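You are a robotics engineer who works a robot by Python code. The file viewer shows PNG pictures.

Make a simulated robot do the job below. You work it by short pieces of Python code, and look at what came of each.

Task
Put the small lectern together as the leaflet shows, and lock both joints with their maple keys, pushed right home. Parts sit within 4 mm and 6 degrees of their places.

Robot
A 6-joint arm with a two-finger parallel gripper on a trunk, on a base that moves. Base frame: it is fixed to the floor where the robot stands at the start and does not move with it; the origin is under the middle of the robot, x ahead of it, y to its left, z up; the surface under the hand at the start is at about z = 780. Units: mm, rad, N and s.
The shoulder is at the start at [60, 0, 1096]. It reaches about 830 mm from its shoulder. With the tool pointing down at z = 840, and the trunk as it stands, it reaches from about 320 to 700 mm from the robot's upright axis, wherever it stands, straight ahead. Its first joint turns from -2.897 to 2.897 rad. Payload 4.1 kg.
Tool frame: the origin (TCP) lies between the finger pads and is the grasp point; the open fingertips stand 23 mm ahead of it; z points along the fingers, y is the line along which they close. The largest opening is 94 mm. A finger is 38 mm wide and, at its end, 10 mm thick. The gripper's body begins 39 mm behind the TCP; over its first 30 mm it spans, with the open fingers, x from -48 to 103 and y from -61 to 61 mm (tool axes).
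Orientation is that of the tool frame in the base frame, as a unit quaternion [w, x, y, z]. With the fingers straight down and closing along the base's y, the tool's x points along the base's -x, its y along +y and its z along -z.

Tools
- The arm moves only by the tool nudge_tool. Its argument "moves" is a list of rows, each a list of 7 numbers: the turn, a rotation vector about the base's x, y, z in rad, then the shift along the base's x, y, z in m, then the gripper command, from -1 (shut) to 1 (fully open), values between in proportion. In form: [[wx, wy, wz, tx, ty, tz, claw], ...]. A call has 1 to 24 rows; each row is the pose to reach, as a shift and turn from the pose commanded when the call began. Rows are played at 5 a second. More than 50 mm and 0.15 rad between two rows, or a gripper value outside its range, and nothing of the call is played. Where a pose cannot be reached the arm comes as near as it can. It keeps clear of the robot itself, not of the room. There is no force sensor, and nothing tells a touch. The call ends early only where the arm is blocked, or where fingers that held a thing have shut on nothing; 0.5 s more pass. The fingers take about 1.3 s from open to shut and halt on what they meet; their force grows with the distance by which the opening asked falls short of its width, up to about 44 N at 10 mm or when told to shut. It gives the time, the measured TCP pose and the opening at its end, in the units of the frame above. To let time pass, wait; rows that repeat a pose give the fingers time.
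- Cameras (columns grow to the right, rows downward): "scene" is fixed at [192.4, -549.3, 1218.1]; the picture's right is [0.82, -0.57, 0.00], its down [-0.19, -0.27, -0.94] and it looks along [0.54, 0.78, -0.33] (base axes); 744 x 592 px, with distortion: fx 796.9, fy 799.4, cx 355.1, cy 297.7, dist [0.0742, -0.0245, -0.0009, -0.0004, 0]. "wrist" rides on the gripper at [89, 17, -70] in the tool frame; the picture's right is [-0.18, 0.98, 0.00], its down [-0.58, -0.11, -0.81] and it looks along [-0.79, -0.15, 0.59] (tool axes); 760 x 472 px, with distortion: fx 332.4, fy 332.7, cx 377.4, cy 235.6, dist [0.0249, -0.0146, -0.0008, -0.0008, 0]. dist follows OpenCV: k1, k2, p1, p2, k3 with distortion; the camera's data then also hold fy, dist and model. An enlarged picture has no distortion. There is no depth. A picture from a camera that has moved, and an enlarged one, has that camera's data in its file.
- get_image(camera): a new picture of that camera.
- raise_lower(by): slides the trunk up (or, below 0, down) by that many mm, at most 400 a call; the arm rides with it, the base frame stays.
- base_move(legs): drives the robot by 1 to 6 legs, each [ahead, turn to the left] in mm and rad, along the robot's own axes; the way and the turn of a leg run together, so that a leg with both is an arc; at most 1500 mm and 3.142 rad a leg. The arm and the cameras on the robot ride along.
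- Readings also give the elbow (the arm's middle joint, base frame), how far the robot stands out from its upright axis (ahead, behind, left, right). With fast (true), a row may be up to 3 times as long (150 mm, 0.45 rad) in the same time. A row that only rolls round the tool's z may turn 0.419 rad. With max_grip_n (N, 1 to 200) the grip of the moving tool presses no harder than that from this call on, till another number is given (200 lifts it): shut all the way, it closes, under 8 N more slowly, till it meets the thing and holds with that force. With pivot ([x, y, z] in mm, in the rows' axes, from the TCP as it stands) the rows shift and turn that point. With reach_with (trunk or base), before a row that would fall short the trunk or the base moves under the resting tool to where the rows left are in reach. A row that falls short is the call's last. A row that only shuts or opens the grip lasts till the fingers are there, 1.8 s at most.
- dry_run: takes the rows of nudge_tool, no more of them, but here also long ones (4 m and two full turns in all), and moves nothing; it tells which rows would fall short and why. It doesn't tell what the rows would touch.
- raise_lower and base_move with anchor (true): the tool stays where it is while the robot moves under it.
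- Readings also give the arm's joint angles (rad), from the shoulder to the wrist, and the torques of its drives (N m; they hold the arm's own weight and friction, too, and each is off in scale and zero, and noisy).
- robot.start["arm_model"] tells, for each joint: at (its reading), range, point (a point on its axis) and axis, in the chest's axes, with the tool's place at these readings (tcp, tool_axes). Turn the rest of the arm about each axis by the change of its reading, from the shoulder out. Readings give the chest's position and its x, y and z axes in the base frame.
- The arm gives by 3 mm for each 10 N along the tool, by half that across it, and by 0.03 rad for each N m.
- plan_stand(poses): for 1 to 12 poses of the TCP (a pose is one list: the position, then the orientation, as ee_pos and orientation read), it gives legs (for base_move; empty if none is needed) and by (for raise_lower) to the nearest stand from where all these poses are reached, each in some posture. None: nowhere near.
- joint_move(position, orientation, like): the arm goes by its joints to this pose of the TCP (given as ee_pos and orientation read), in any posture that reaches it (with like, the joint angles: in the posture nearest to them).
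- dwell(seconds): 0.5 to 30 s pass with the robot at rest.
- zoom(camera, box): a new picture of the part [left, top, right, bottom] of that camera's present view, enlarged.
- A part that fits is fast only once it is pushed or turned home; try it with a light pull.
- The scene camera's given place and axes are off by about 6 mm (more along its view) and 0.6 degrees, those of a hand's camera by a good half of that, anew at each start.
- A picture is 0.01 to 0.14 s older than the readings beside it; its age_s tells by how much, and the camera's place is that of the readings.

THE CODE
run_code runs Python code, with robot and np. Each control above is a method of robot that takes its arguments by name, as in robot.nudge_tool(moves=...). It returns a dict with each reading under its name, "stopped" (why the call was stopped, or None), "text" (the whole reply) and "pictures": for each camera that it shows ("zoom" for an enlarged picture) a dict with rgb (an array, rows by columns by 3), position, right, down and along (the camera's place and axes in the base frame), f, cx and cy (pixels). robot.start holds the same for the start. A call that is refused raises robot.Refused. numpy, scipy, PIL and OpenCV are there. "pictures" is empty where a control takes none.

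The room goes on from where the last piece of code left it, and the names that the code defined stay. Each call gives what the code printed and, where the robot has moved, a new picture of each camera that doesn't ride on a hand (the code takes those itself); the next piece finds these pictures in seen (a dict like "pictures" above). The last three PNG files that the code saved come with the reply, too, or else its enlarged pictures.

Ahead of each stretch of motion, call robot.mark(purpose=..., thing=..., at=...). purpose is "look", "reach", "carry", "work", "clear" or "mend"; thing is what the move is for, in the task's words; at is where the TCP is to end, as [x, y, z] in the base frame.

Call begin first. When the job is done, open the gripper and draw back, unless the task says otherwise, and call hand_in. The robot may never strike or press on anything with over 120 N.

Request:
begin()

```text
The code runs in /workdir/runs/start0.
t: 0.0
ee_pos: [483.3, -42.2, 1145.0]
orientation: [-0.001, -0.001, 1.0, 0.0]
grip_width: 94.0
joint angles: [0.106, 0.147, 0.0, 1.751, 0.002, 1.234, -0.106]
joint torques: [-1.45, -11.37, -0.14, -7.9, -0.08, 0.19, -0.16]
elbow: [139.9, -10.3, 1402.3]
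trunk travel left (down, up): [-526.0, 64.0]
robot x, y, heading: [2.0, 0.6, 0.001]
stands out: [531.0, 255.0, 277.0, 268.0]
chest position: [11.1, 1.5, 1097.0]
chest axes: [[0.9999, 0.0, -0.0102], [0.0, 1.0, -0.0019], [0.0102, 0.0019, 0.9999]]
at 0 s; pictures: scene
```

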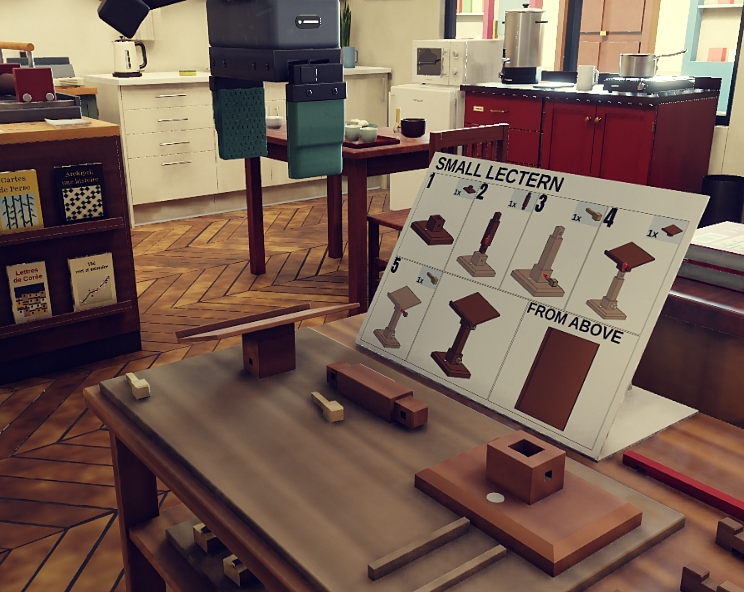

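```python
from PIL import Image
import cv2, json
print({k:(v if k not in('pictures',) else list(v)) for k,v in robot.start.items()})
def save(p,name): Image.fromarray(p['rgb']).save(name)
r=robot.zoom(camera='scene',box=[350,140,720,470]); z=r['pictures']['zoom']; save(z,'a.png'); print({k:v for k,v in z.items() if k!='rgb'}, z['rgb'].shape)
r=robot.get_image(camera='wrist'); w0=r['pictures']['wrist']; save(w0,'b.png'); print({k:v for k,v in w0.items() if k!='rgb'})
```

```text
{'stopped': None, 'text': 't: 0.0\nee_pos: [483.3, -42.2, 1145.0]\norientation: [-0.001, -0.001, 1.0, 0.0]\ngrip_width: 94.0\njoint angles: [0.106, 0.147, 0.0, 1.751, 0.002, 1.234, -0.106]\njoint torques: [-1.45, -11.37, -0.14, -7.9, -0.08, 0.19, -0.16]\nelbow: [139.9, -10.3, 1402.3]\ntrunk travel left (down, up): [-526.0, 64.0]\nrobot x, y, heading: [2.0, 0.6, 0.001]\nstands out: [531.0, 255.0, 277.0, 268.0]\nchest position: [11.1, 1.5, 1097.0]\nchest axes: [[0.9999, 0.0, -0.0102], [0.0, 1.0, -0.0019], [0.0102, 0.0019, 0.9999]]', 't': 0.0, 'ee_pos': [483.3, -42.2, 1145.0], 'orientation': [-0.001, -0.001, 1.0, 0.0], 'grip_width': 94.0, 'joint angles': [0.106, 0.147, 0.0, 1.751, 0.002, 1.234, -0.106], 'joint torques': [-1.45, -11.37, -0.14, -7.9, -0.08, 0.19, -0.16], 'elbow': [139.9, -10.3, 1402.3], 'trunk travel left (down, up)': [-526.0, 64.0], 'robot x, y, heading': [2.0, 0.6, 0.001], 'stands out': [531.0, 255.0, 277.0, 268.0], 'chest position': [11.1, 1.5, 1097.0], 'chest axes': [[0.9999, 0.0, -0.0102], [0.0, 1.0, -0.0019], [0.0102, 0.0019, 0.9999]], 'pictures': ['scene', 'wrist'], 'arm_model': {'at': [0.10681, 0.14678, 0.0, 1.75074, 0.00157, 1.23482, -0.10699], 'range': [[-2.86234, 2.86234], [-1.46608, 2.05949], [0.0, 0.0], [0.03491, 2.56563], [-2.86234, 2.86234], [-2.00713, 2.00713], [-3.00197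, 3.00197]], 'point': [[50.4, -1.8, -162.4], [48.8, -2.1, -1.6], [61.5, -3.7, 91.2], [126.7, -11.3, 302.7], [239.8, -23.5, 303.6], [456.2, -46.5, 232.2], [457.6, -46.3, 162.2]], 'axis': [[0.0102, 0.0019, -0.9999], [0.1067, 0.9943, 0.003], [0.0, 0.0, 0.0], [0.1067, 0.9943, 0.003], [0.9449, -0.1004, -0.3116], [0.1071, 0.9942, 0.0044], [0.0195, 0.0023, -0.9998]], 'slides': [False, False, False, False, False, False, False], 'tcp': [459.7, -46.1, 55.2], 'tool_axes': [[-0.9998, 0.0005, -0.0195], [0.0004, 1.0, 0.0023], [0.0195, 0.0023, -0.9998]]}}
{'position': array([ 192.4, -549.3, 1218.1]), 'right': array([ 0.8214, -0.5703,  0.    ]), 'down': array([-0.1878, -0.2705, -0.9442]), 'along': array([ 0.5385,  0.7756, -0.3293]), 'f': 1434.0, 'cx': 53.2, 'cy': 281.9, 'age_s': 0.113} (590, 744, 3)
{'position': array([ 393.1,  -25.9, 1217. ]), 'right': array([ 0.185 ,  0.9827, -0.0038]), 'down': array([ 0.5839, -0.1068,  0.8048]), 'along': array([ 0.7905, -0.151 , -0.5935]), 'f': 332.4, 'cx': 377.4, 'cy': 235.6, 'fy': 332.7, 'dist': array([ 0.0249, -0.0146, -0.0008, -0.0008,  0.    ]), 'model': 'radial', 'age_s': 0.113}
at 0 s; pictures: a.png, b.png
```

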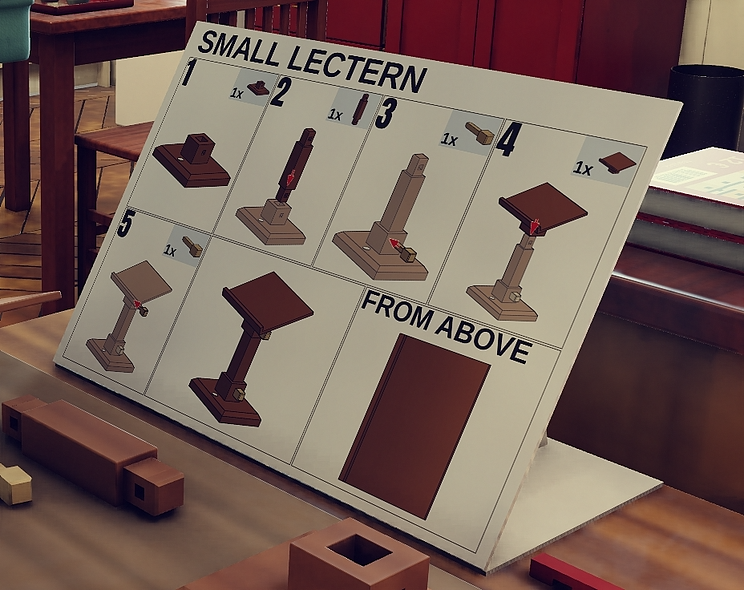

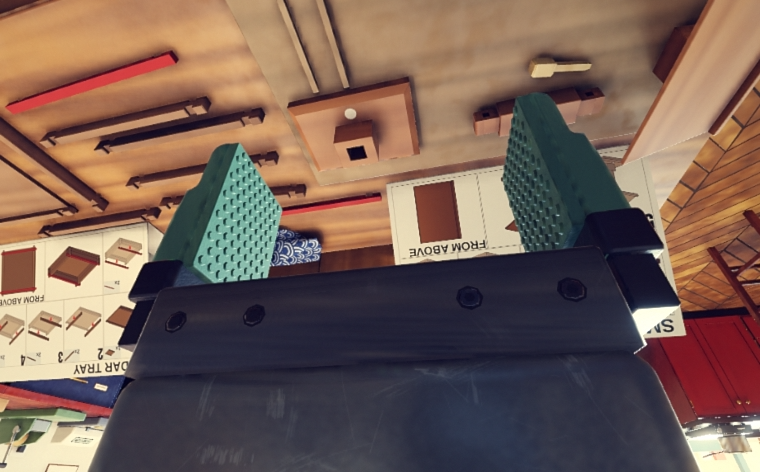

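```python
def zm(box,name,cam='scene'):
    z=robot.zoom(camera=cam,box=box)['pictures']['zoom']; save(z,name); return z
z1=zm([400,170,540,290],'a.png'); z2=zm([500,200,680,330],'b.png'); z3=zm([365,260,525,390],'c.png')
```

```text
at 0 s; pictures: a.png, b.png, c.png
```

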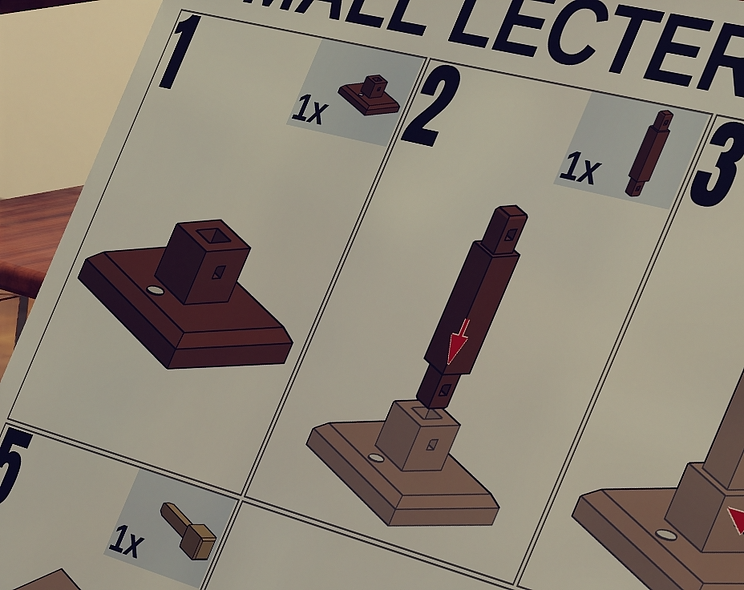

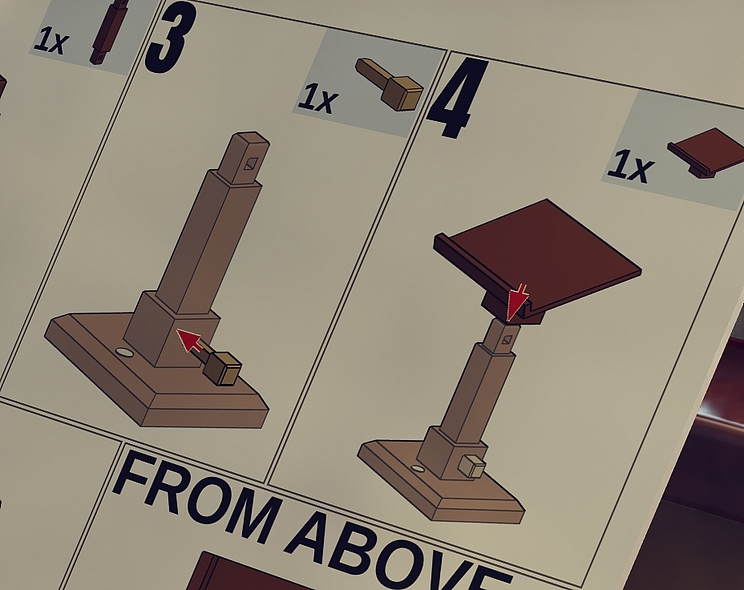

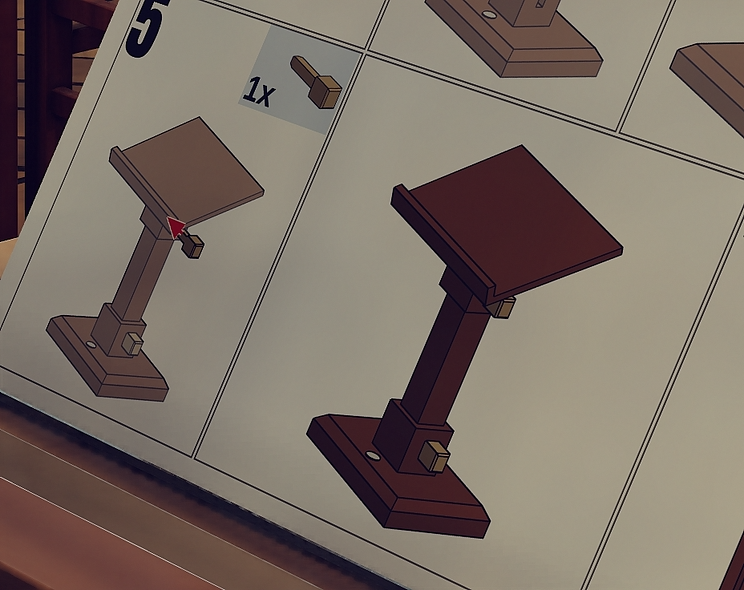

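```python
zf=zm([400,410,660,592],'a.png'); zp=zm([295,335,445,455],'b.png'); zt=zm([165,265,375,415],'c.png')
```

```text
at 0 s; pictures: a.png, b.png, c.png
```

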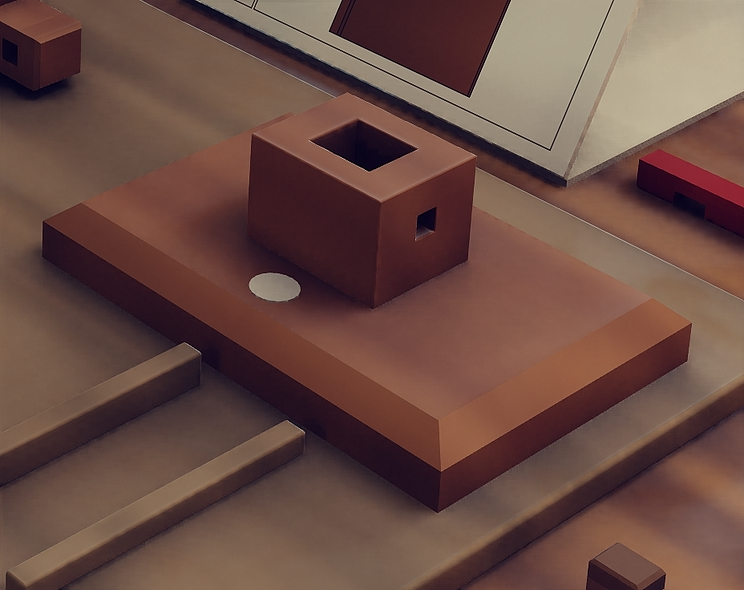

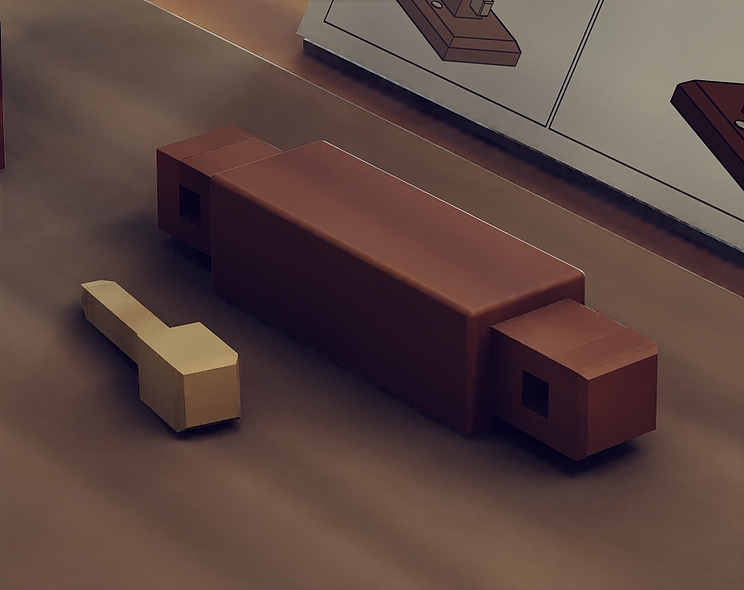

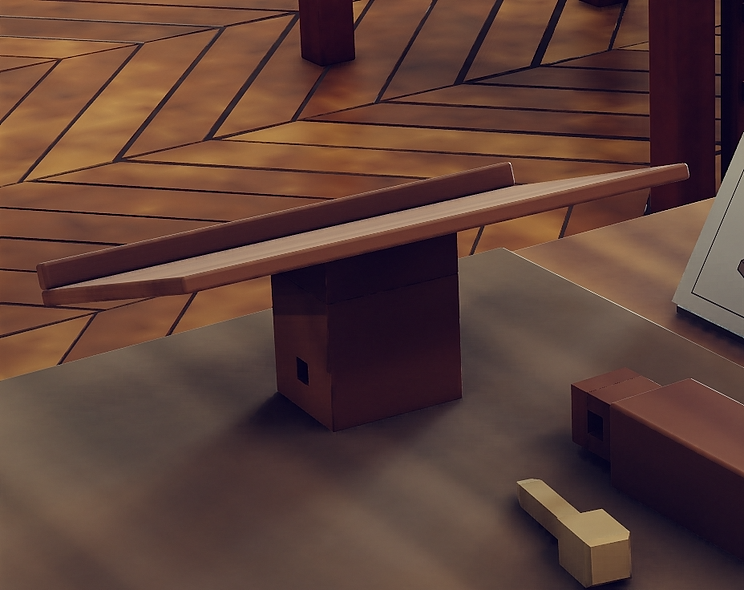

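```python
zk=zm([80,335,204,434],'a.png'); zw1=zm([250,0,450,190],'b.png','wrist'); zw2=zm([460,0,760,190],'c.png','wrist')
for z in (zw1,zw2): print({k:v for k,v in z.items() if k!='rgb'}, z['rgb'].shape)
```

```text
{'position': array([ 393.1,  -25.9, 1217. ]), 'right': array([ 0.185 ,  0.9827, -0.0038]), 'down': array([ 0.5839, -0.1068,  0.8048]), 'along': array([ 0.7905, -0.151 , -0.5935]), 'f': 837.4, 'cx': 448.3, 'cy': 586.7, 'age_s': 0.113} (473, 760, 3)
{'position': array([ 393.1,  -25.9, 1217. ]), 'right': array([ 0.185 ,  0.9827, -0.0038]), 'down': array([ 0.5839, -0.1068,  0.8048]), 'along': array([ 0.7905, -0.151 , -0.5935]), 'f': 822.4, 'cx': -197.6, 'cy': 583.7, 'age_s': 0.113} (473, 760, 3)
at 0 s; pictures: a.png, b.png, c.png
```

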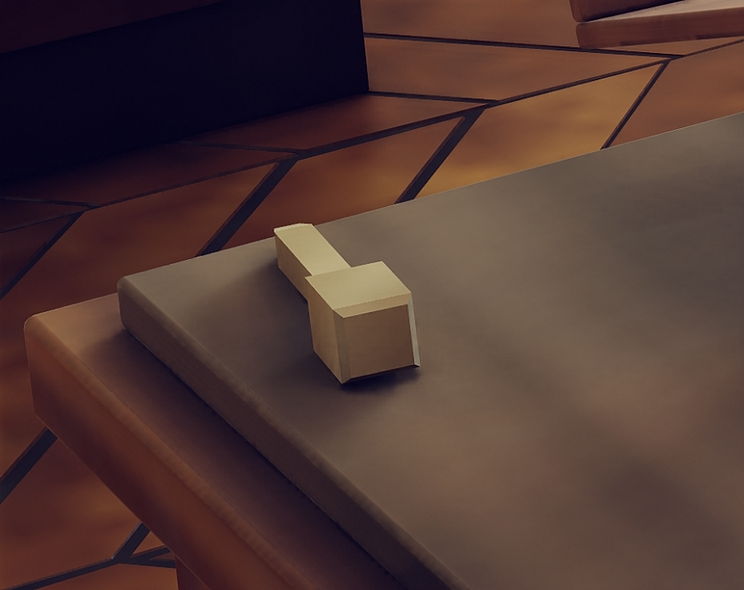

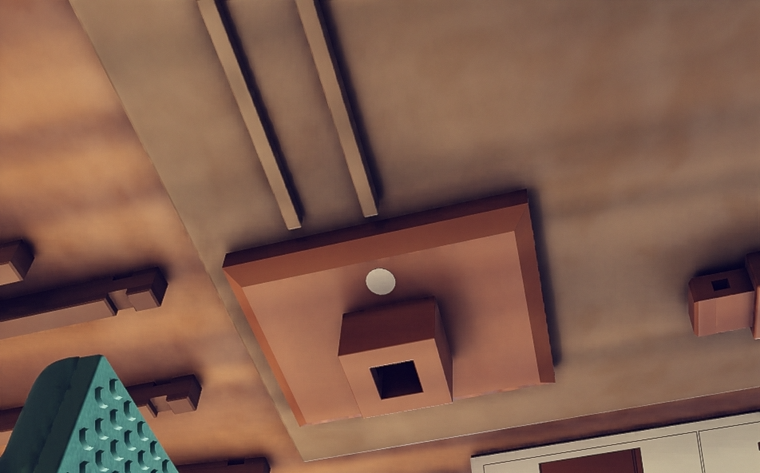

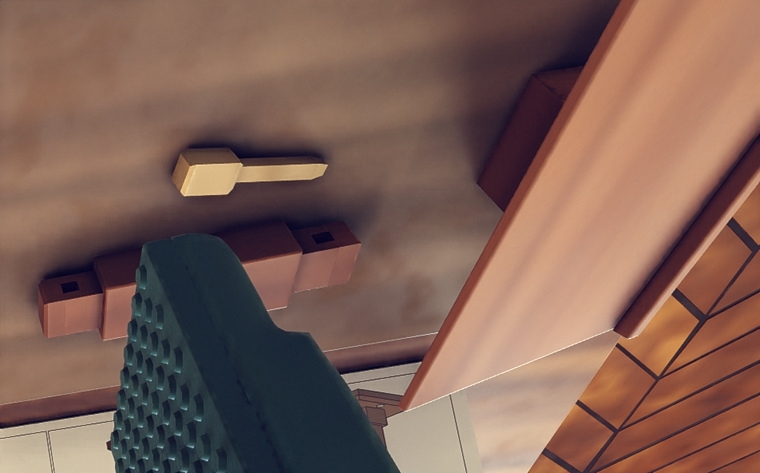

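```python
from scipy.spatial.transform import Rotation as Rot
from scipy.optimize import least_squares
np.set_printoptions(precision=2,suppress=True,linewidth=150)
def camR(p): return np.array([p['right'],p['down'],p['along']]).T
def Kof(p): return np.array([[p['f'],0,p['cx']],[0,p.get('fy',p['f']),p['cy']],[0,0,1.]])
def ray(p,u,v):
    if p.get('dist') is not None:
        x,y=cv2.undistortPoints(np.array([[[u,v]]],float),Kof(p),np.array(p['dist']))[0,0]
    else: x,y=(u-p['cx'])/p['f'],(v-p['cy'])/p.get('fy',p['f'])
    d=camR(p)@np.array([x,y,1]); return np.array(p['position'],float),d/np.linalg.norm(d)
def proj(p,X):
    X=np.atleast_2d(X); c=(X-np.array(p['position']))@camR(p)
    d=np.array(p['dist']) if p.get('dist') is not None else np.zeros(5)
    return cv2.projectPoints(c.astype(float),np.zeros(3),np.zeros(3),Kof(p),d)[0][:,0]
def tri(*obs):
    A=np.zeros((3,3));b=np.zeros(3);rs=[ray(p,*uv) for p,uv in obs]
    for o,d in rs: M=np.eye(3)-np.outer(d,d);A+=M;b+=M@o
    X=np.linalg.solve(A,b); return X,max(np.linalg.norm(np.cross(X-o,d)) for o,d in rs)
def onz(p,uv,z):
    o,d=ray(p,*uv); return o+d*(z-o[2])/d[2]
pairs={'sock--':((380,202),(338,355)),'sock-+':((251,134),(435,338)),'sock++':((347,93),(452,402)),'sock+-':((476,157),(362,418)),
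'm--':((368,171),(370,367)),'m-+':((310,140),(413,360)),'m++':((358,119),(423,392)),'m+-':((418,148),(380,399)),
'b--0':((439,512),(225,254)),'b--1':((441,471),(223,267)),'b--2':((440,418),(243,287)),'b-+0':((42,257),(526,189)),'b-+1':((43,221),(528,202)),'b-+2':((82,203),(515,231)),'dot':((274,287),(380,281))}
for k,(a,b) in pairs.items(): print(k,*tri((zf,a),(zw1,b)))
pp={'hole-':((535,394),(70,287)),'hole+':((190,204),(322,237)),'end- top -x':((587,379),(41,307)),'end- top +x':((657,354),(45,337)),'end+ top -x':((157,149),(361,243)),'sh- top -x':((471,316),(104,290)),'sh+ top -x':((212,176),(302,252)),'keytip':((95,283),(326,170))}
for k,(a,b) in pp.items(): print(k,*tri((zp,a),(zw2,b)))
pt={'high +x':((687,164),(404,410)),'ledge +x':((511,163),(627,338)),'sock b':((462,398),(478,183)),'sock b2':((333,431),(533,74))}
for k,(a,b) in pt.items(): print(k,*tri((zt,a),(zw2,b)))
```

```text
sock-- [ 664.19 -138.4   851.09] 0.10391272212710631
sock-+ [662.78 -85.05 850.27] 0.7323344224431341
sock++ [706.75 -84.08 850.9 ] 0.7352575023960616
sock+- [ 708.52 -137.22  851.67] 0.6604767435305563
m-- [ 674.82 -123.52  851.09] 0.28900377496374446
m-+ [674.26 -99.45 851.  ] 0.5419481876212243
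m++ [696.59 -98.7  851.13] 0.6489246263632723
m+- [ 696.91 -123.56  851.92] 0.2937652702044847
b--0 [ 630.15 -198.37  792.77] 0.23396202961679313
b--1 [ 630.28 -197.38  805.72] 0.4456374012093315
b--2 [ 639.11 -188.07  813.93] 0.5335491024666043
b-+0 [624.18 -29.61 790.04] 0.8398023265728877
b-+1 [624.08 -29.33 803.68] 0.5425081722161139
b-+2 [633.98 -37.55 811.33] 0.6471569716279965
dot [ 648.16 -113.06  813.97] 0.36710314288950446
hole- [689.13  70.81 805.22] 1.4887567935485038
hole+ [683.02 201.72 803.88] 1.8999049633281748
end- top -x [690.23  53.18 816.6 ] 2.15330974601111
end- top +x [713.04  56.73 814.59] 2.0511183134409143
end+ top -x [684.11 218.18 812.6 ] 2.028268900254867
sh- top -x [682.58  85.58 820.74] 2.002568905456762
sh+ top -x [679.57 186.04 818.45] 2.166331030755689
keytip [652.88 199.09 791.25] 1.5186468429123376
high +x [745.34 235.16 877.71] 2.258610667784864
ledge +x [750.53 363.84 839.55] 2.894516434234986
sock b [678.42 284.2  784.38] 2.317591349798669
sock b2 [625.15 285.79 784.19] 2.0982306103870823
at 0 s; pictures: none, as the robot has not moved
```

```python
s0=robot.get_image(camera='scene')['pictures']['scene']
zg=zm([90,0,370,200],'a.png'); ze=zm([60,340,400,592],'b.png'); zk1=zm([285,370,385,450],'c.png')
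for n,uv,z in [('mat corner',(100,383),786),('mat far +y',(307,328),786),('mat far -y',(685,517),792),('mat near',(330,590),790),('table corner',(84,389),776),('table near',(300,590),778),('leaf l',(357,344),778),('leaf r',(598,461),780),('rail1',(465,519),804),('rail1',(371,567),804),('rail2',(502,546),804),('red',(625,455),795)]:
    print(n,onz(s0,uv,z))
print('key2',onz(zk,(360,285),803),onz(zk,(293,227),798))
print('desk near', onz(zt,(185,277),877),onz(zt,(40,265),840))
```

```text
mat corner [451.86 384.68 786.  ]
mat far +y [762.68 397.28 786.  ]
mat far -y [ 792.05 -206.75  792.  ]
mat near [ 475.91 -106.13  790.  ]
table corner [435.95 400.41 776.  ]
table near [463.83 -79.69 778.  ]
leaf l [799.38 320.14 778.  ]
leaf r [822.42 -87.78 780.  ]
rail1 [ 613.72 -111.44  804.  ]
rail1 [ 508.2 -116.8  804. ]
rail2 [ 613.57 -156.74  804.  ]
red [ 833.07 -111.2   795.  ]
key2 [480.96 320.43 803.  ] [483.16 366.36 798.  ]
desk near [547.31 237.82 877.  ] [547.85 363.71 840.  ]
at 0 s; pictures: a.png, b.png, c.png
```

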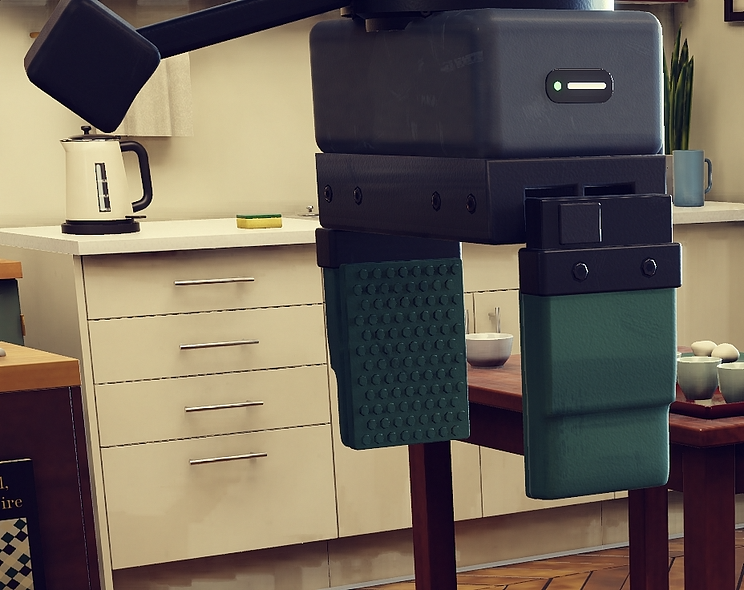

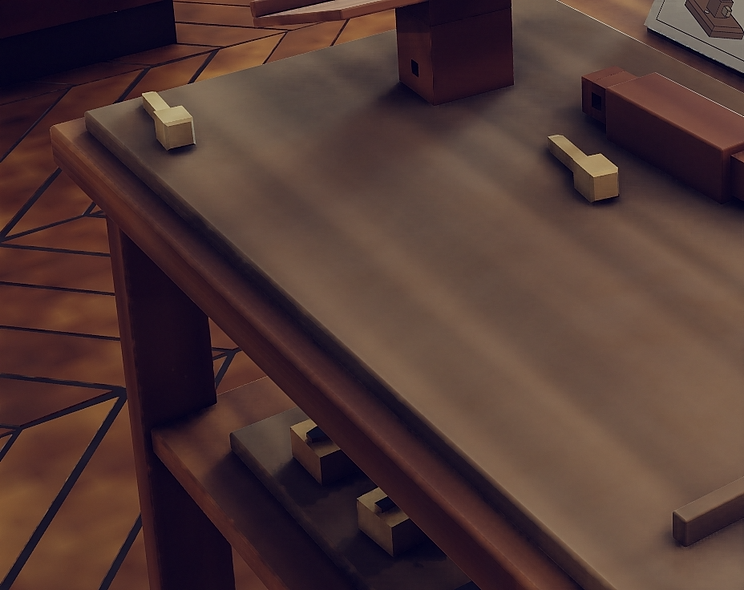

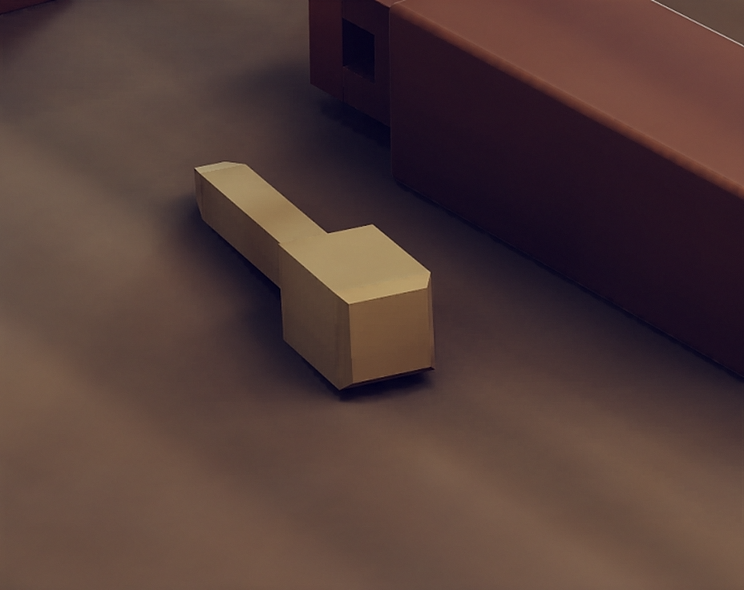

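```python
def q2R(q): return Rot.from_quat([q[1],q[2],q[3],q[0]]).as_matrix()
def R2q(R): q=Rot.from_matrix(R).as_quat(); return [q[3],q[0],q[1],q[2]]
P0=np.array(robot.start['ee_pos']);R0=q2R(robot.start['orientation'])
for t in [(19,47,23),(-19,47,23),(19,-47,23),(19,-57,23),(-19,-57,23),(89,17,-70),(24,-50,-39),(24,50,-39)]:
    print(t,proj(zg,P0+R0@np.array(t)))
def onplane(p,uv,X0,n):
    o,d=ray(p,*uv); return o+d*((X0-o)@n)/(d@n)
for n,uv,y in [('rail bl',(491,243),-50),('rail tl',(487,159),-50),('rail tr',(666,155),-50),('body tl',(484,10),-50),('body tr',(660,12),-50),('fing tl',(540,295),-60),('fing tr',(680,288),-60),('tip l',(535,499),-57),('tip r',(668,487),-57),('cam',(112,133),17),('cam',(24,70),17),('cam',(161,55),17),('pad tl',(342,264),47),('pad tr',(462,258),47),('pad bl',(352,449),47),('pad br',(469,438),47)]:
    print(n,R0.T@(onplane(zg,uv,P0+R0@[0,y,0],R0[:,1])-P0))
print(R0.T@(onplane(zg,(318,228),P0+R0@[24,0,0],R0[:,0])-P0))
print(robot.dry_run(moves=[[0,0,0,0,0,0,1]])['text'])
print([m for m in dir(robot) if not m.startswith('_')])
```

```text
(19, 47, 23) [[377.92 428.58]]
(-19, 47, 23) [[494.58 417.16]]
(19, -47, 23) [[548.26 477.26]]
(19, -57, 23) [[569.15 483.23]]
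(-19, -57, 23) [[695.79 468.08]]
(89, 17, -70) [[154.03  83.76]]
(24, -50, -39) [[530.93 222.15]]
(24, 50, -39) [[345.61 202.2 ]]
rail bl [ 35.05 -50.   -34.63]
rail tl [ 35.44 -50.   -53.63]
rail tr [-14.89 -50.   -53.6 ]
body tl [ 35.05 -50.   -86.18]
body tr [-13.32 -50.   -86.52]
fing tl [ 27.87 -60.   -23.04]
fing tr [-12.17 -60.   -22.59]
tip l [ 28.84 -57.    25.86]
tip r [-10.39 -57.    26.98]
cam [100.49  17.   -58.81]
cam [120.33  17.   -73.07]
cam [ 86.68  17.   -76.56]
pad tl [ 27.49  47.   -22.87]
pad tr [ -9.98  47.   -22.82]
pad bl [27.4  47.   28.02]
pad br [-10.24  47.    28.32]
[ 24.    68.6  -31.13]
every row is in reach
['Refused', 'start']
at 0 s; pictures: scene
```

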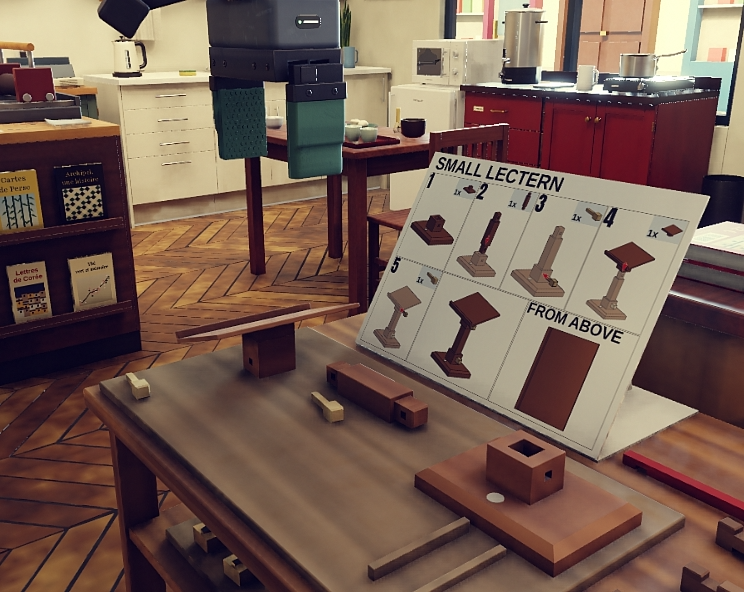

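```python
AM=robot.start['arm_model']; AT=np.array(AM['at']); RG=np.array(AM['range']); PT=np.array(AM['point']); AX=np.array(AM['axis'])
IDX=[0,1,3,4,5,6]
def fk(q,chest):
    cp,cR=chest
    R=np.eye(3);t=np.zeros(3);pts=[]
    for i in IDX:
        pts.append(cp+cR@(R@PT[i]+t))
        Ri=Rot.from_rotvec(AX[i]/np.linalg.norm(AX[i])*(q[i]-AT[i])).as_matrix()
        t=t+R@(PT[i]-Ri@PT[i]);R=R@Ri
    return cp+cR@(R@np.array(AM['tcp'])+t),cR@R@np.array(AM['tool_axes']).T,np.array(pts)
CH0=(np.array(robot.start['chest position']),np.array(robot.start['chest axes']).T)
print(fk(np.array(robot.start['joint angles']),CH0))
def Rz(a): return Rot.from_euler('z',a,degrees=True).as_matrix()
def Rx(a): return Rot.from_euler('x',a,degrees=True).as_matrix()
def Ry(a): return Rot.from_euler('y',a,degrees=True).as_matrix()
def chest(x,y,h,dz=0): return (np.array([x,y,dz])+Rz(h)@(CH0[0]+[11,0,0]-[2,.6,0]),Rz(h)@CH0[1])
def ik(P,R,ch,q0):
    def f(x):
        q=np.zeros(7);q[IDX]=x;p,r,_=fk(q,ch)
        return np.r_[p-P,200*Rot.from_matrix(r@R.T).as_rotvec()]
    s=least_squares(f,np.clip(np.array(q0)[IDX],RG[IDX,0]+1e-3,RG[IDX,1]-1e-3),bounds=(RG[IDX,0],RG[IDX,1]),max_nfev=60)
    q=np.zeros(7);q[IDX]=s.x;return q,np.linalg.norm(s.fun)
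def frame(z,x):
    z=np.array(z,float);z/=np.linalg.norm(z);x=np.array(x,float);x=x-z*(x@z);x/=np.linalg.norm(x);return np.array([x,np.cross(z,x),z]).T
def toolR(az,down,up=1):
    a,d=np.radians([az,down]);z=[np.cos(a)*np.cos(d),np.sin(a)*np.cos(d),-np.sin(d)];x=np.array([np.cos(a)*np.sin(d),np.sin(a)*np.sin(d),np.cos(d)])*up
    return frame(z,x)
print(toolR(0,90,-1))
```

```text
(array([ 471.45,  -44.1 , 1147.42]), array([[-1.  ,  0.  ,  0.01],
       [ 0.  ,  1.  ,  0.  ],
       [-0.01,  0.  , -1.  ]]), array([[  59.84,   -0.61,  934.11],
       [  59.88,   -0.6 , 1094.91],
       [ 140.95,   -9.17, 1398.38],
       [ 254.06,  -21.27, 1398.1 ],
       [ 469.69,  -44.23, 1324.44],
       [ 470.4 ,  -44.14, 1254.43]]))
[[-1. -0.  0.]
 [-0.  1.  0.]
 [-0.  0. -1.]]
at 0 s; pictures: none, as the robot has not moved
```

```python
s20,c20=np.sin(np.radians(20)),np.cos(np.radians(20))
Rdp=frame([1,0,0],[0,-c20,s20])
poses=[('post pick',[698,150,822],toolR(92,45)),('post pre',[686,-111,950],toolR(2,45,-1)),('post pl',[670,-111,890],toolR(2,45,-1)),
('k1 pick',[650,125,818],toolR(88,35)),('k1 pre',[689,-235,855],toolR(92,30)),('k1 in',[687,-163,855],toolR(92,30)),
('desk pre',[500,277,858],Rdp),('desk pick',[565,277,858],Rdp),('desk up',[565,277,1060],Rdp),('desk above',[712,-197,1075],Rz(92)@Rdp),('desk pl',[712,-197,1025],Rz(92)@Rdp),('desk out',[714,-250,1025],Rz(92)@Rdp),
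('k2 pick',[481,300,815],toolR(88,25)),('k2 pre',[690,-240,948],toolR(92,-20,-1)),('k2 in',[688,-168,948],toolR(92,-20,-1))]
def evalstand(ch,verbose=True,poses=poses):
    worst=9
    for n,P,R in poses:
        P=np.array(P,float);res=[]
        for a in(-1.5,0,1.5):
          for b in (-1.2,1.2):
            for c in(-2,2):
              q,e=ik(P,R,ch,[0,.8,0,1.,a,b,c])
              if e<1 and not any(np.abs(q-r).max()<.05 for r in res):res.append(q)
        if verbose: print(n.ljust(10),*[q[IDX] for q in res])
import time
for st in [(150,0,0,0),(150,-130,-10,0)]:
    t=time.time();print(st);evalstand(chest(*st));print(time.time()-t)
print(robot.plan_stand(poses=[list(map(float,P))+R2q(R) for n,P,R in poses if n not in('post pre','desk up','k1 in')])['text'])
```

```text
(150, 0, 0, 0)
post pick  [-0.05  1.04  1.59 -2.01 -0.9  -2.46] [-0.05  1.04  1.59  1.13  0.9   0.68]
post pre   [ 0.32  0.47  2.19 -0.76 -0.37  0.46] [ 0.32  0.47  2.19  2.39  0.37 -2.68]
post pl    [ 0.34  0.63  2.22 -0.55 -0.52  0.22] [ 0.34  0.63  2.22  2.6   0.52 -2.93]
k1 pick    [ 0.04  1.02  1.8  -1.8  -1.   -2.75] [0.04 1.02 1.8  1.34 1.   0.39]
k1 pre     [ 0.68  1.43  0.74 -2.41 -1.76 -2.45] [0.68 1.43 0.74 0.73 1.76 0.69]
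k1 in      [ 0.59  1.25  1.12 -2.36 -1.57 -2.54] [0.59 1.25 1.12 0.78 1.57 0.6 ]
desk pre   [-1.21  1.13  2.12  1.21 -1.61 -1.82] [-1.21  1.13  2.12 -1.93  1.61  1.32]
desk pick  [-1.02  1.13  2.04  1.02 -1.58 -1.9 ] [-1.02  1.13  2.04 -2.12  1.58  1.24]
desk up    [-1.02  0.45  2.32  1.06 -1.38 -2.24] [-1.02  0.45  2.32 -2.09  1.38  0.9 ]
desk above
desk pl   
desk out  
k2 pick    [-0.5   1.02  2.21  2.14  1.18 -0.08]
k2 pre    
k2 in     
5.442047119140625
(150, -130, -10, 0)
post pick  [-0.51  1.1   1.45 -1.89 -0.79 -2.29] [-0.51  1.1   1.45  1.25  0.79  0.85]
post pre   [-0.26  0.44  2.25  0.1  -0.34 -0.06]
post pl    [-0.26  0.6   2.28  0.07 -0.53 -0.03]
k1 pick    [-0.46  1.05  1.72 -1.54 -0.89 -2.68] [-0.46  1.05  1.72  1.61  0.89  0.46]
k1 pre     [ 0.3   1.16  1.32 -2.27 -1.44 -2.57] [0.3  1.16 1.32 0.87 1.44 0.57]
k1 in      [ 0.17  1.09  1.48 -2.17 -1.32 -2.6 ] [0.18 1.09 1.48 0.98 1.32 0.54]
desk pre   [-1.5   1.21  1.65  1.33 -1.5  -2.19] [-1.5   1.21  1.65 -1.81  1.5   0.95]
desk pick  [-1.36  1.24  1.57  1.21 -1.45 -2.24] [-1.36  1.24  1.57 -1.94  1.45  0.9 ]
desk up    [-1.36  0.69  1.83  1.25 -1.35 -2.51] [-1.36  0.69  1.83 -1.89  1.35  0.63]
desk above [ 0.26  0.9   1.35 -1.88 -1.93 -1.09] [0.26 0.9  1.35 1.26 1.93 2.05]
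desk pl    [ 0.26  1.    1.33 -1.91 -1.9  -1.17] [0.26 1.   1.33 1.24 1.9  1.97]
desk out   [ 0.34  1.08  1.17 -1.94 -1.99 -1.11] [0.34 1.08 1.17 1.2  1.99 2.03]
k2 pick    [-1.01  1.06  1.91  2.38  1.01  0.13]
k2 pre    
k2 in     
6.208693981170654
legs: [[0.0, -1.107], [335.4, 0.0], [0.0, 1.107]]
by: -100.0
at 0 s; pictures: scene
```

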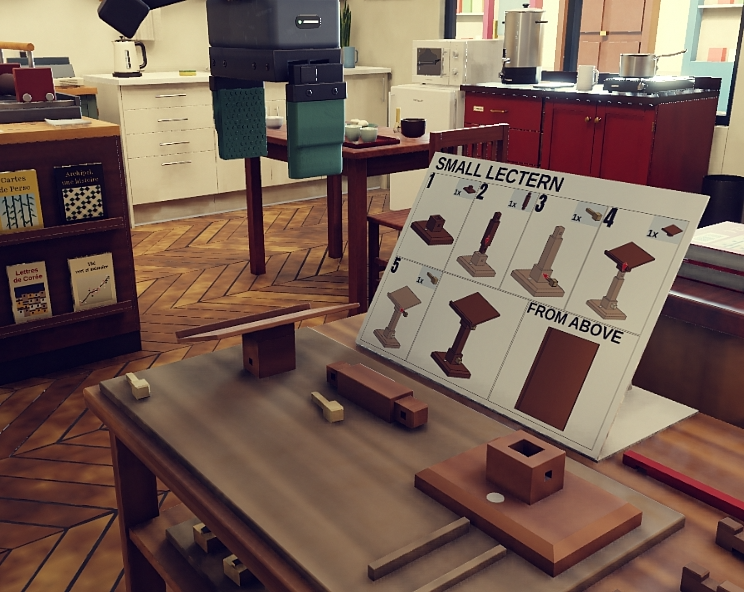

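```python
L1=np.linalg.norm(PT[3]-PT[1]);L2=np.linalg.norm(PT[5]-PT[3]);print(L1,L2)
def quick(S,P,R):
    W=np.array(P)-177*R[:,2];d=W-S;D=np.linalg.norm(d)
    if D>L1+L2:return D,9
    az=np.arctan2(d[1],d[0]);el=np.arcsin(d[2]/D);b=np.arccos((L2**2+D*D-L1**2)/(2*L2*D));e=el-b-np.radians(6.2)
    f=np.array([np.cos(az)*np.cos(e),np.sin(az)*np.cos(e),np.sin(e)])
    return D,np.arccos(f@R[:,2])
for sx in(200,225):
  for sy in(-200,-240,-280):
    for sz in(1096,1000,920):
        S=np.array([sx,sy,sz]);r={n:quick(S,P,R) for n,P,R in poses}
        print(S,' '.join(f"{n}:{r[n][0]:.0f}/{r[n][1]:.2f}" for n in['post pick','desk pick','desk out','k2 pre','k2 in','post pl']))
```

```text
314.2475775562956 338.79129268622
[ 200 -200 1096] post pick:570/0.78 desk pick:565/1.39 desk out:572/1.90 k2 pre:576/2.10 k2 in:553/2.02 post pl:364/0.48
[ 200 -200 1000] post pick:553/0.83 desk pick:532/1.36 desk out:568/1.95 k2 pre:549/2.11 k2 in:524/2.03 post pl:355/0.25
[ 200 -200  920] post pick:551/0.90 desk pick:516/1.33 desk out:577/1.98 k2 pre:538/2.12 k2 in:513/2.03 post pl:368/0.15
[ 200 -240 1096] post pick:587/0.76 desk pick:599/1.36 desk out:557/1.84 k2 pre:563/2.06 k2 in:544/1.98 post pl:376/0.47
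[ 200 -240 1000] post pick:570/0.81 desk pick:568/1.34 desk out:553/1.88 k2 pre:535/2.06 k2 in:515/1.98 post pl:367/0.28
[ 200 -240  920] post pick:569/0.88 desk pick:554/1.32 desk out:563/1.91 k2 pre:524/2.07 k2 in:504/1.97 post pl:379/0.23
[ 200 -280 1096] post pick:606/0.76 desk pick:634/1.33 desk out:545/1.79 k2 pre:552/2.01 k2 in:539/1.94 post pl:391/0.46
[ 200 -280 1000] post pick:590/0.80 desk pick:605/1.33 desk out:541/1.82 k2 pre:524/2.02 k2 in:509/1.94 post pl:382/0.31
[ 200 -280  920] post pick:588/0.88 desk pick:591/1.31 desk out:551/1.85 k2 pre:513/2.01 k2 in:498/1.92 post pl:394/0.30
[ 225 -200 1096] post pick:548/0.75 desk pick:557/1.42 desk out:549/1.89 k2 pre:555/2.10 k2 in:530/2.02 post pl:341/0.53
[ 225 -200 1000] post pick:530/0.79 desk pick:524/1.39 desk out:545/1.94 k2 pre:526/2.11 k2 in:500/2.03 post pl:331/0.29
[ 225 -200  920] post pick:528/0.86 desk pick:508/1.36 desk out:555/1.99 k2 pre:515/2.13 k2 in:489/2.04 post pl:344/0.16
[ 225 -240 1096] post pick:566/0.72 desk pick:592/1.39 desk out:534/1.83 k2 pre:541/2.05 k2 in:522/1.98 post pl:353/0.52
[ 225 -240 1000] post pick:549/0.77 desk pick:560/1.38 desk out:530/1.88 k2 pre:512/2.07 k2 in:491/1.99 post pl:344/0.31
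[ 225 -240  920] post pick:547/0.84 desk pick:546/1.36 desk out:540/1.92 k2 pre:500/2.08 k2 in:479/1.98 post pl:356/0.24
[ 225 -280 1096] post pick:586/0.71 desk pick:627/1.37 desk out:521/1.78 k2 pre:530/2.01 k2 in:516/1.95 post pl:369/0.51
[ 225 -280 1000] post pick:569/0.75 desk pick:597/1.36 desk out:517/1.82 k2 pre:500/2.02 k2 in:485/1.95 post pl:360/0.34
[ 225 -280  920] post pick:567/0.82 desk pick:584/1.35 desk out:527/1.85 k2 pre:489/2.02 k2 in:473/1.93 post pl:372/0.31
at 0 s; pictures: none, as the robot has not moved
```

```python
def gam(p,name,g=.55):
    Image.fromarray((255*(p['rgb']/255.)**g).astype(np.uint8)).save(name)
zts=zm([215,295,330,387],'a.png');gam(zts,'a.png')
zfs=zm([468,420,584,512],'b.png');gam(zfs,'b.png')
zps=zm([318,348,438,444],'c.png');gam(zps,'c.png')
```

```text
at 0 s; pictures: a.png, b.png, c.png
```

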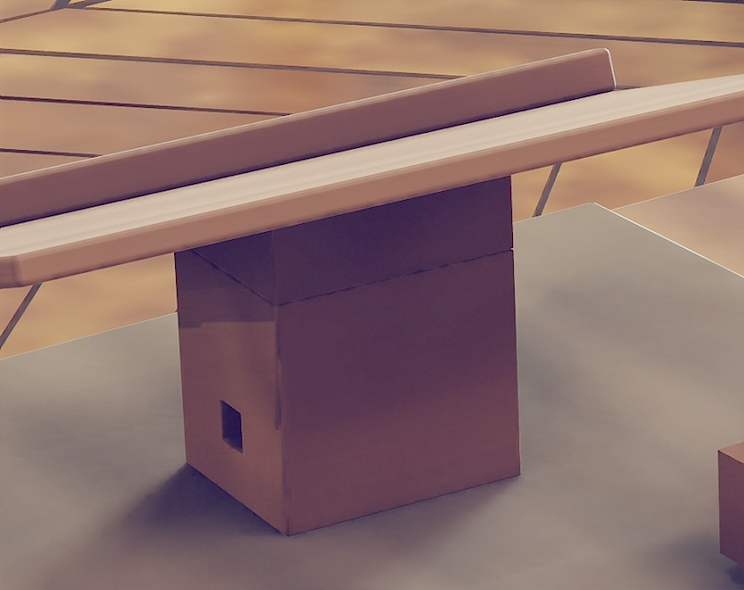

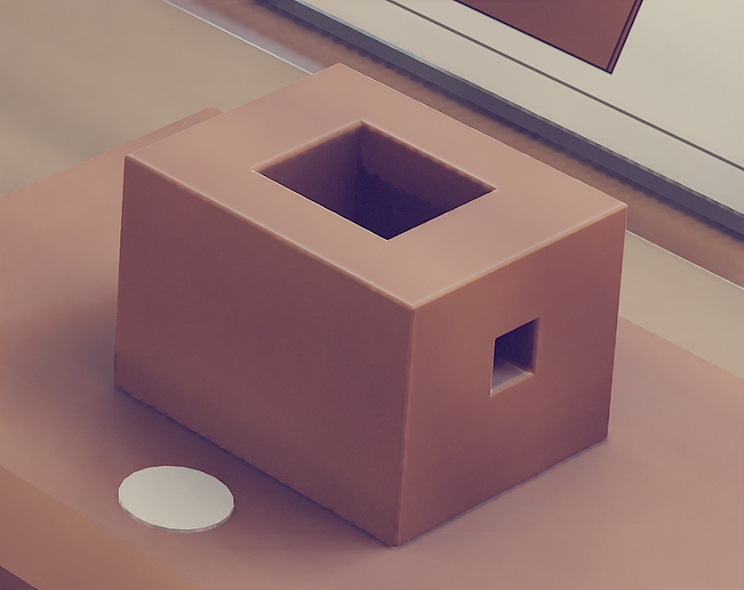

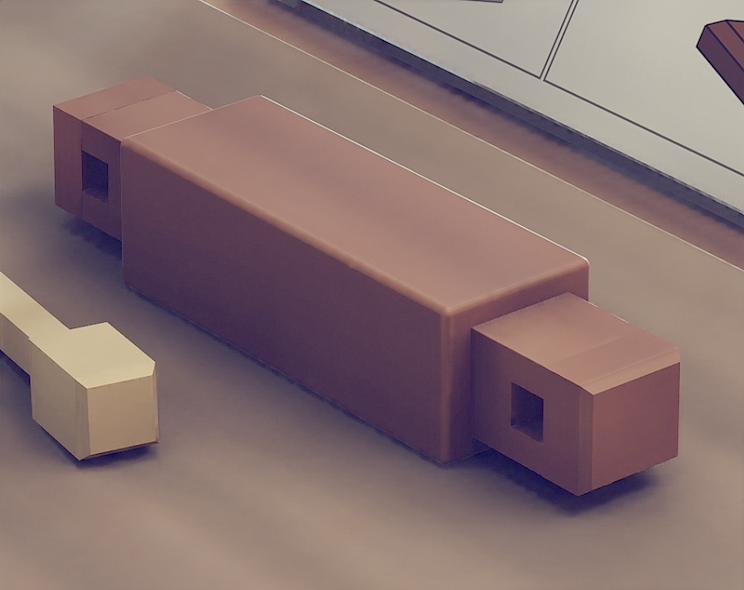

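```python
zfl=zm([120,130,340,300],'a.png','wrist');gam(zfl,'a.png',.7)
zfr=zm([450,80,690,265],'b.png','wrist');gam(zfr,'b.png',.6)
zg2=zm([200,60,360,187],'c.png');gam(zg2,'c.png')
for z,s in((zfl,-1),(zfr,1)):
    print([proj(z,P0+R0@np.array(t))[0] for t in [(19,47*s,23),(-19,47*s,23),(19,57*s,23),(19,47*s,-27)]])
```

```text
[array([417.58,  80.36]), array([533.77, 257.04]), array([348.54,  91.07]), array([297.86, 415.7 ])]
[array([234.08,  94.42]), array([202.76, 297.36]), array([317.94,  81.41]), array([362.82, 419.81])]
at 0 s; pictures: a.png, b.png, c.png
```

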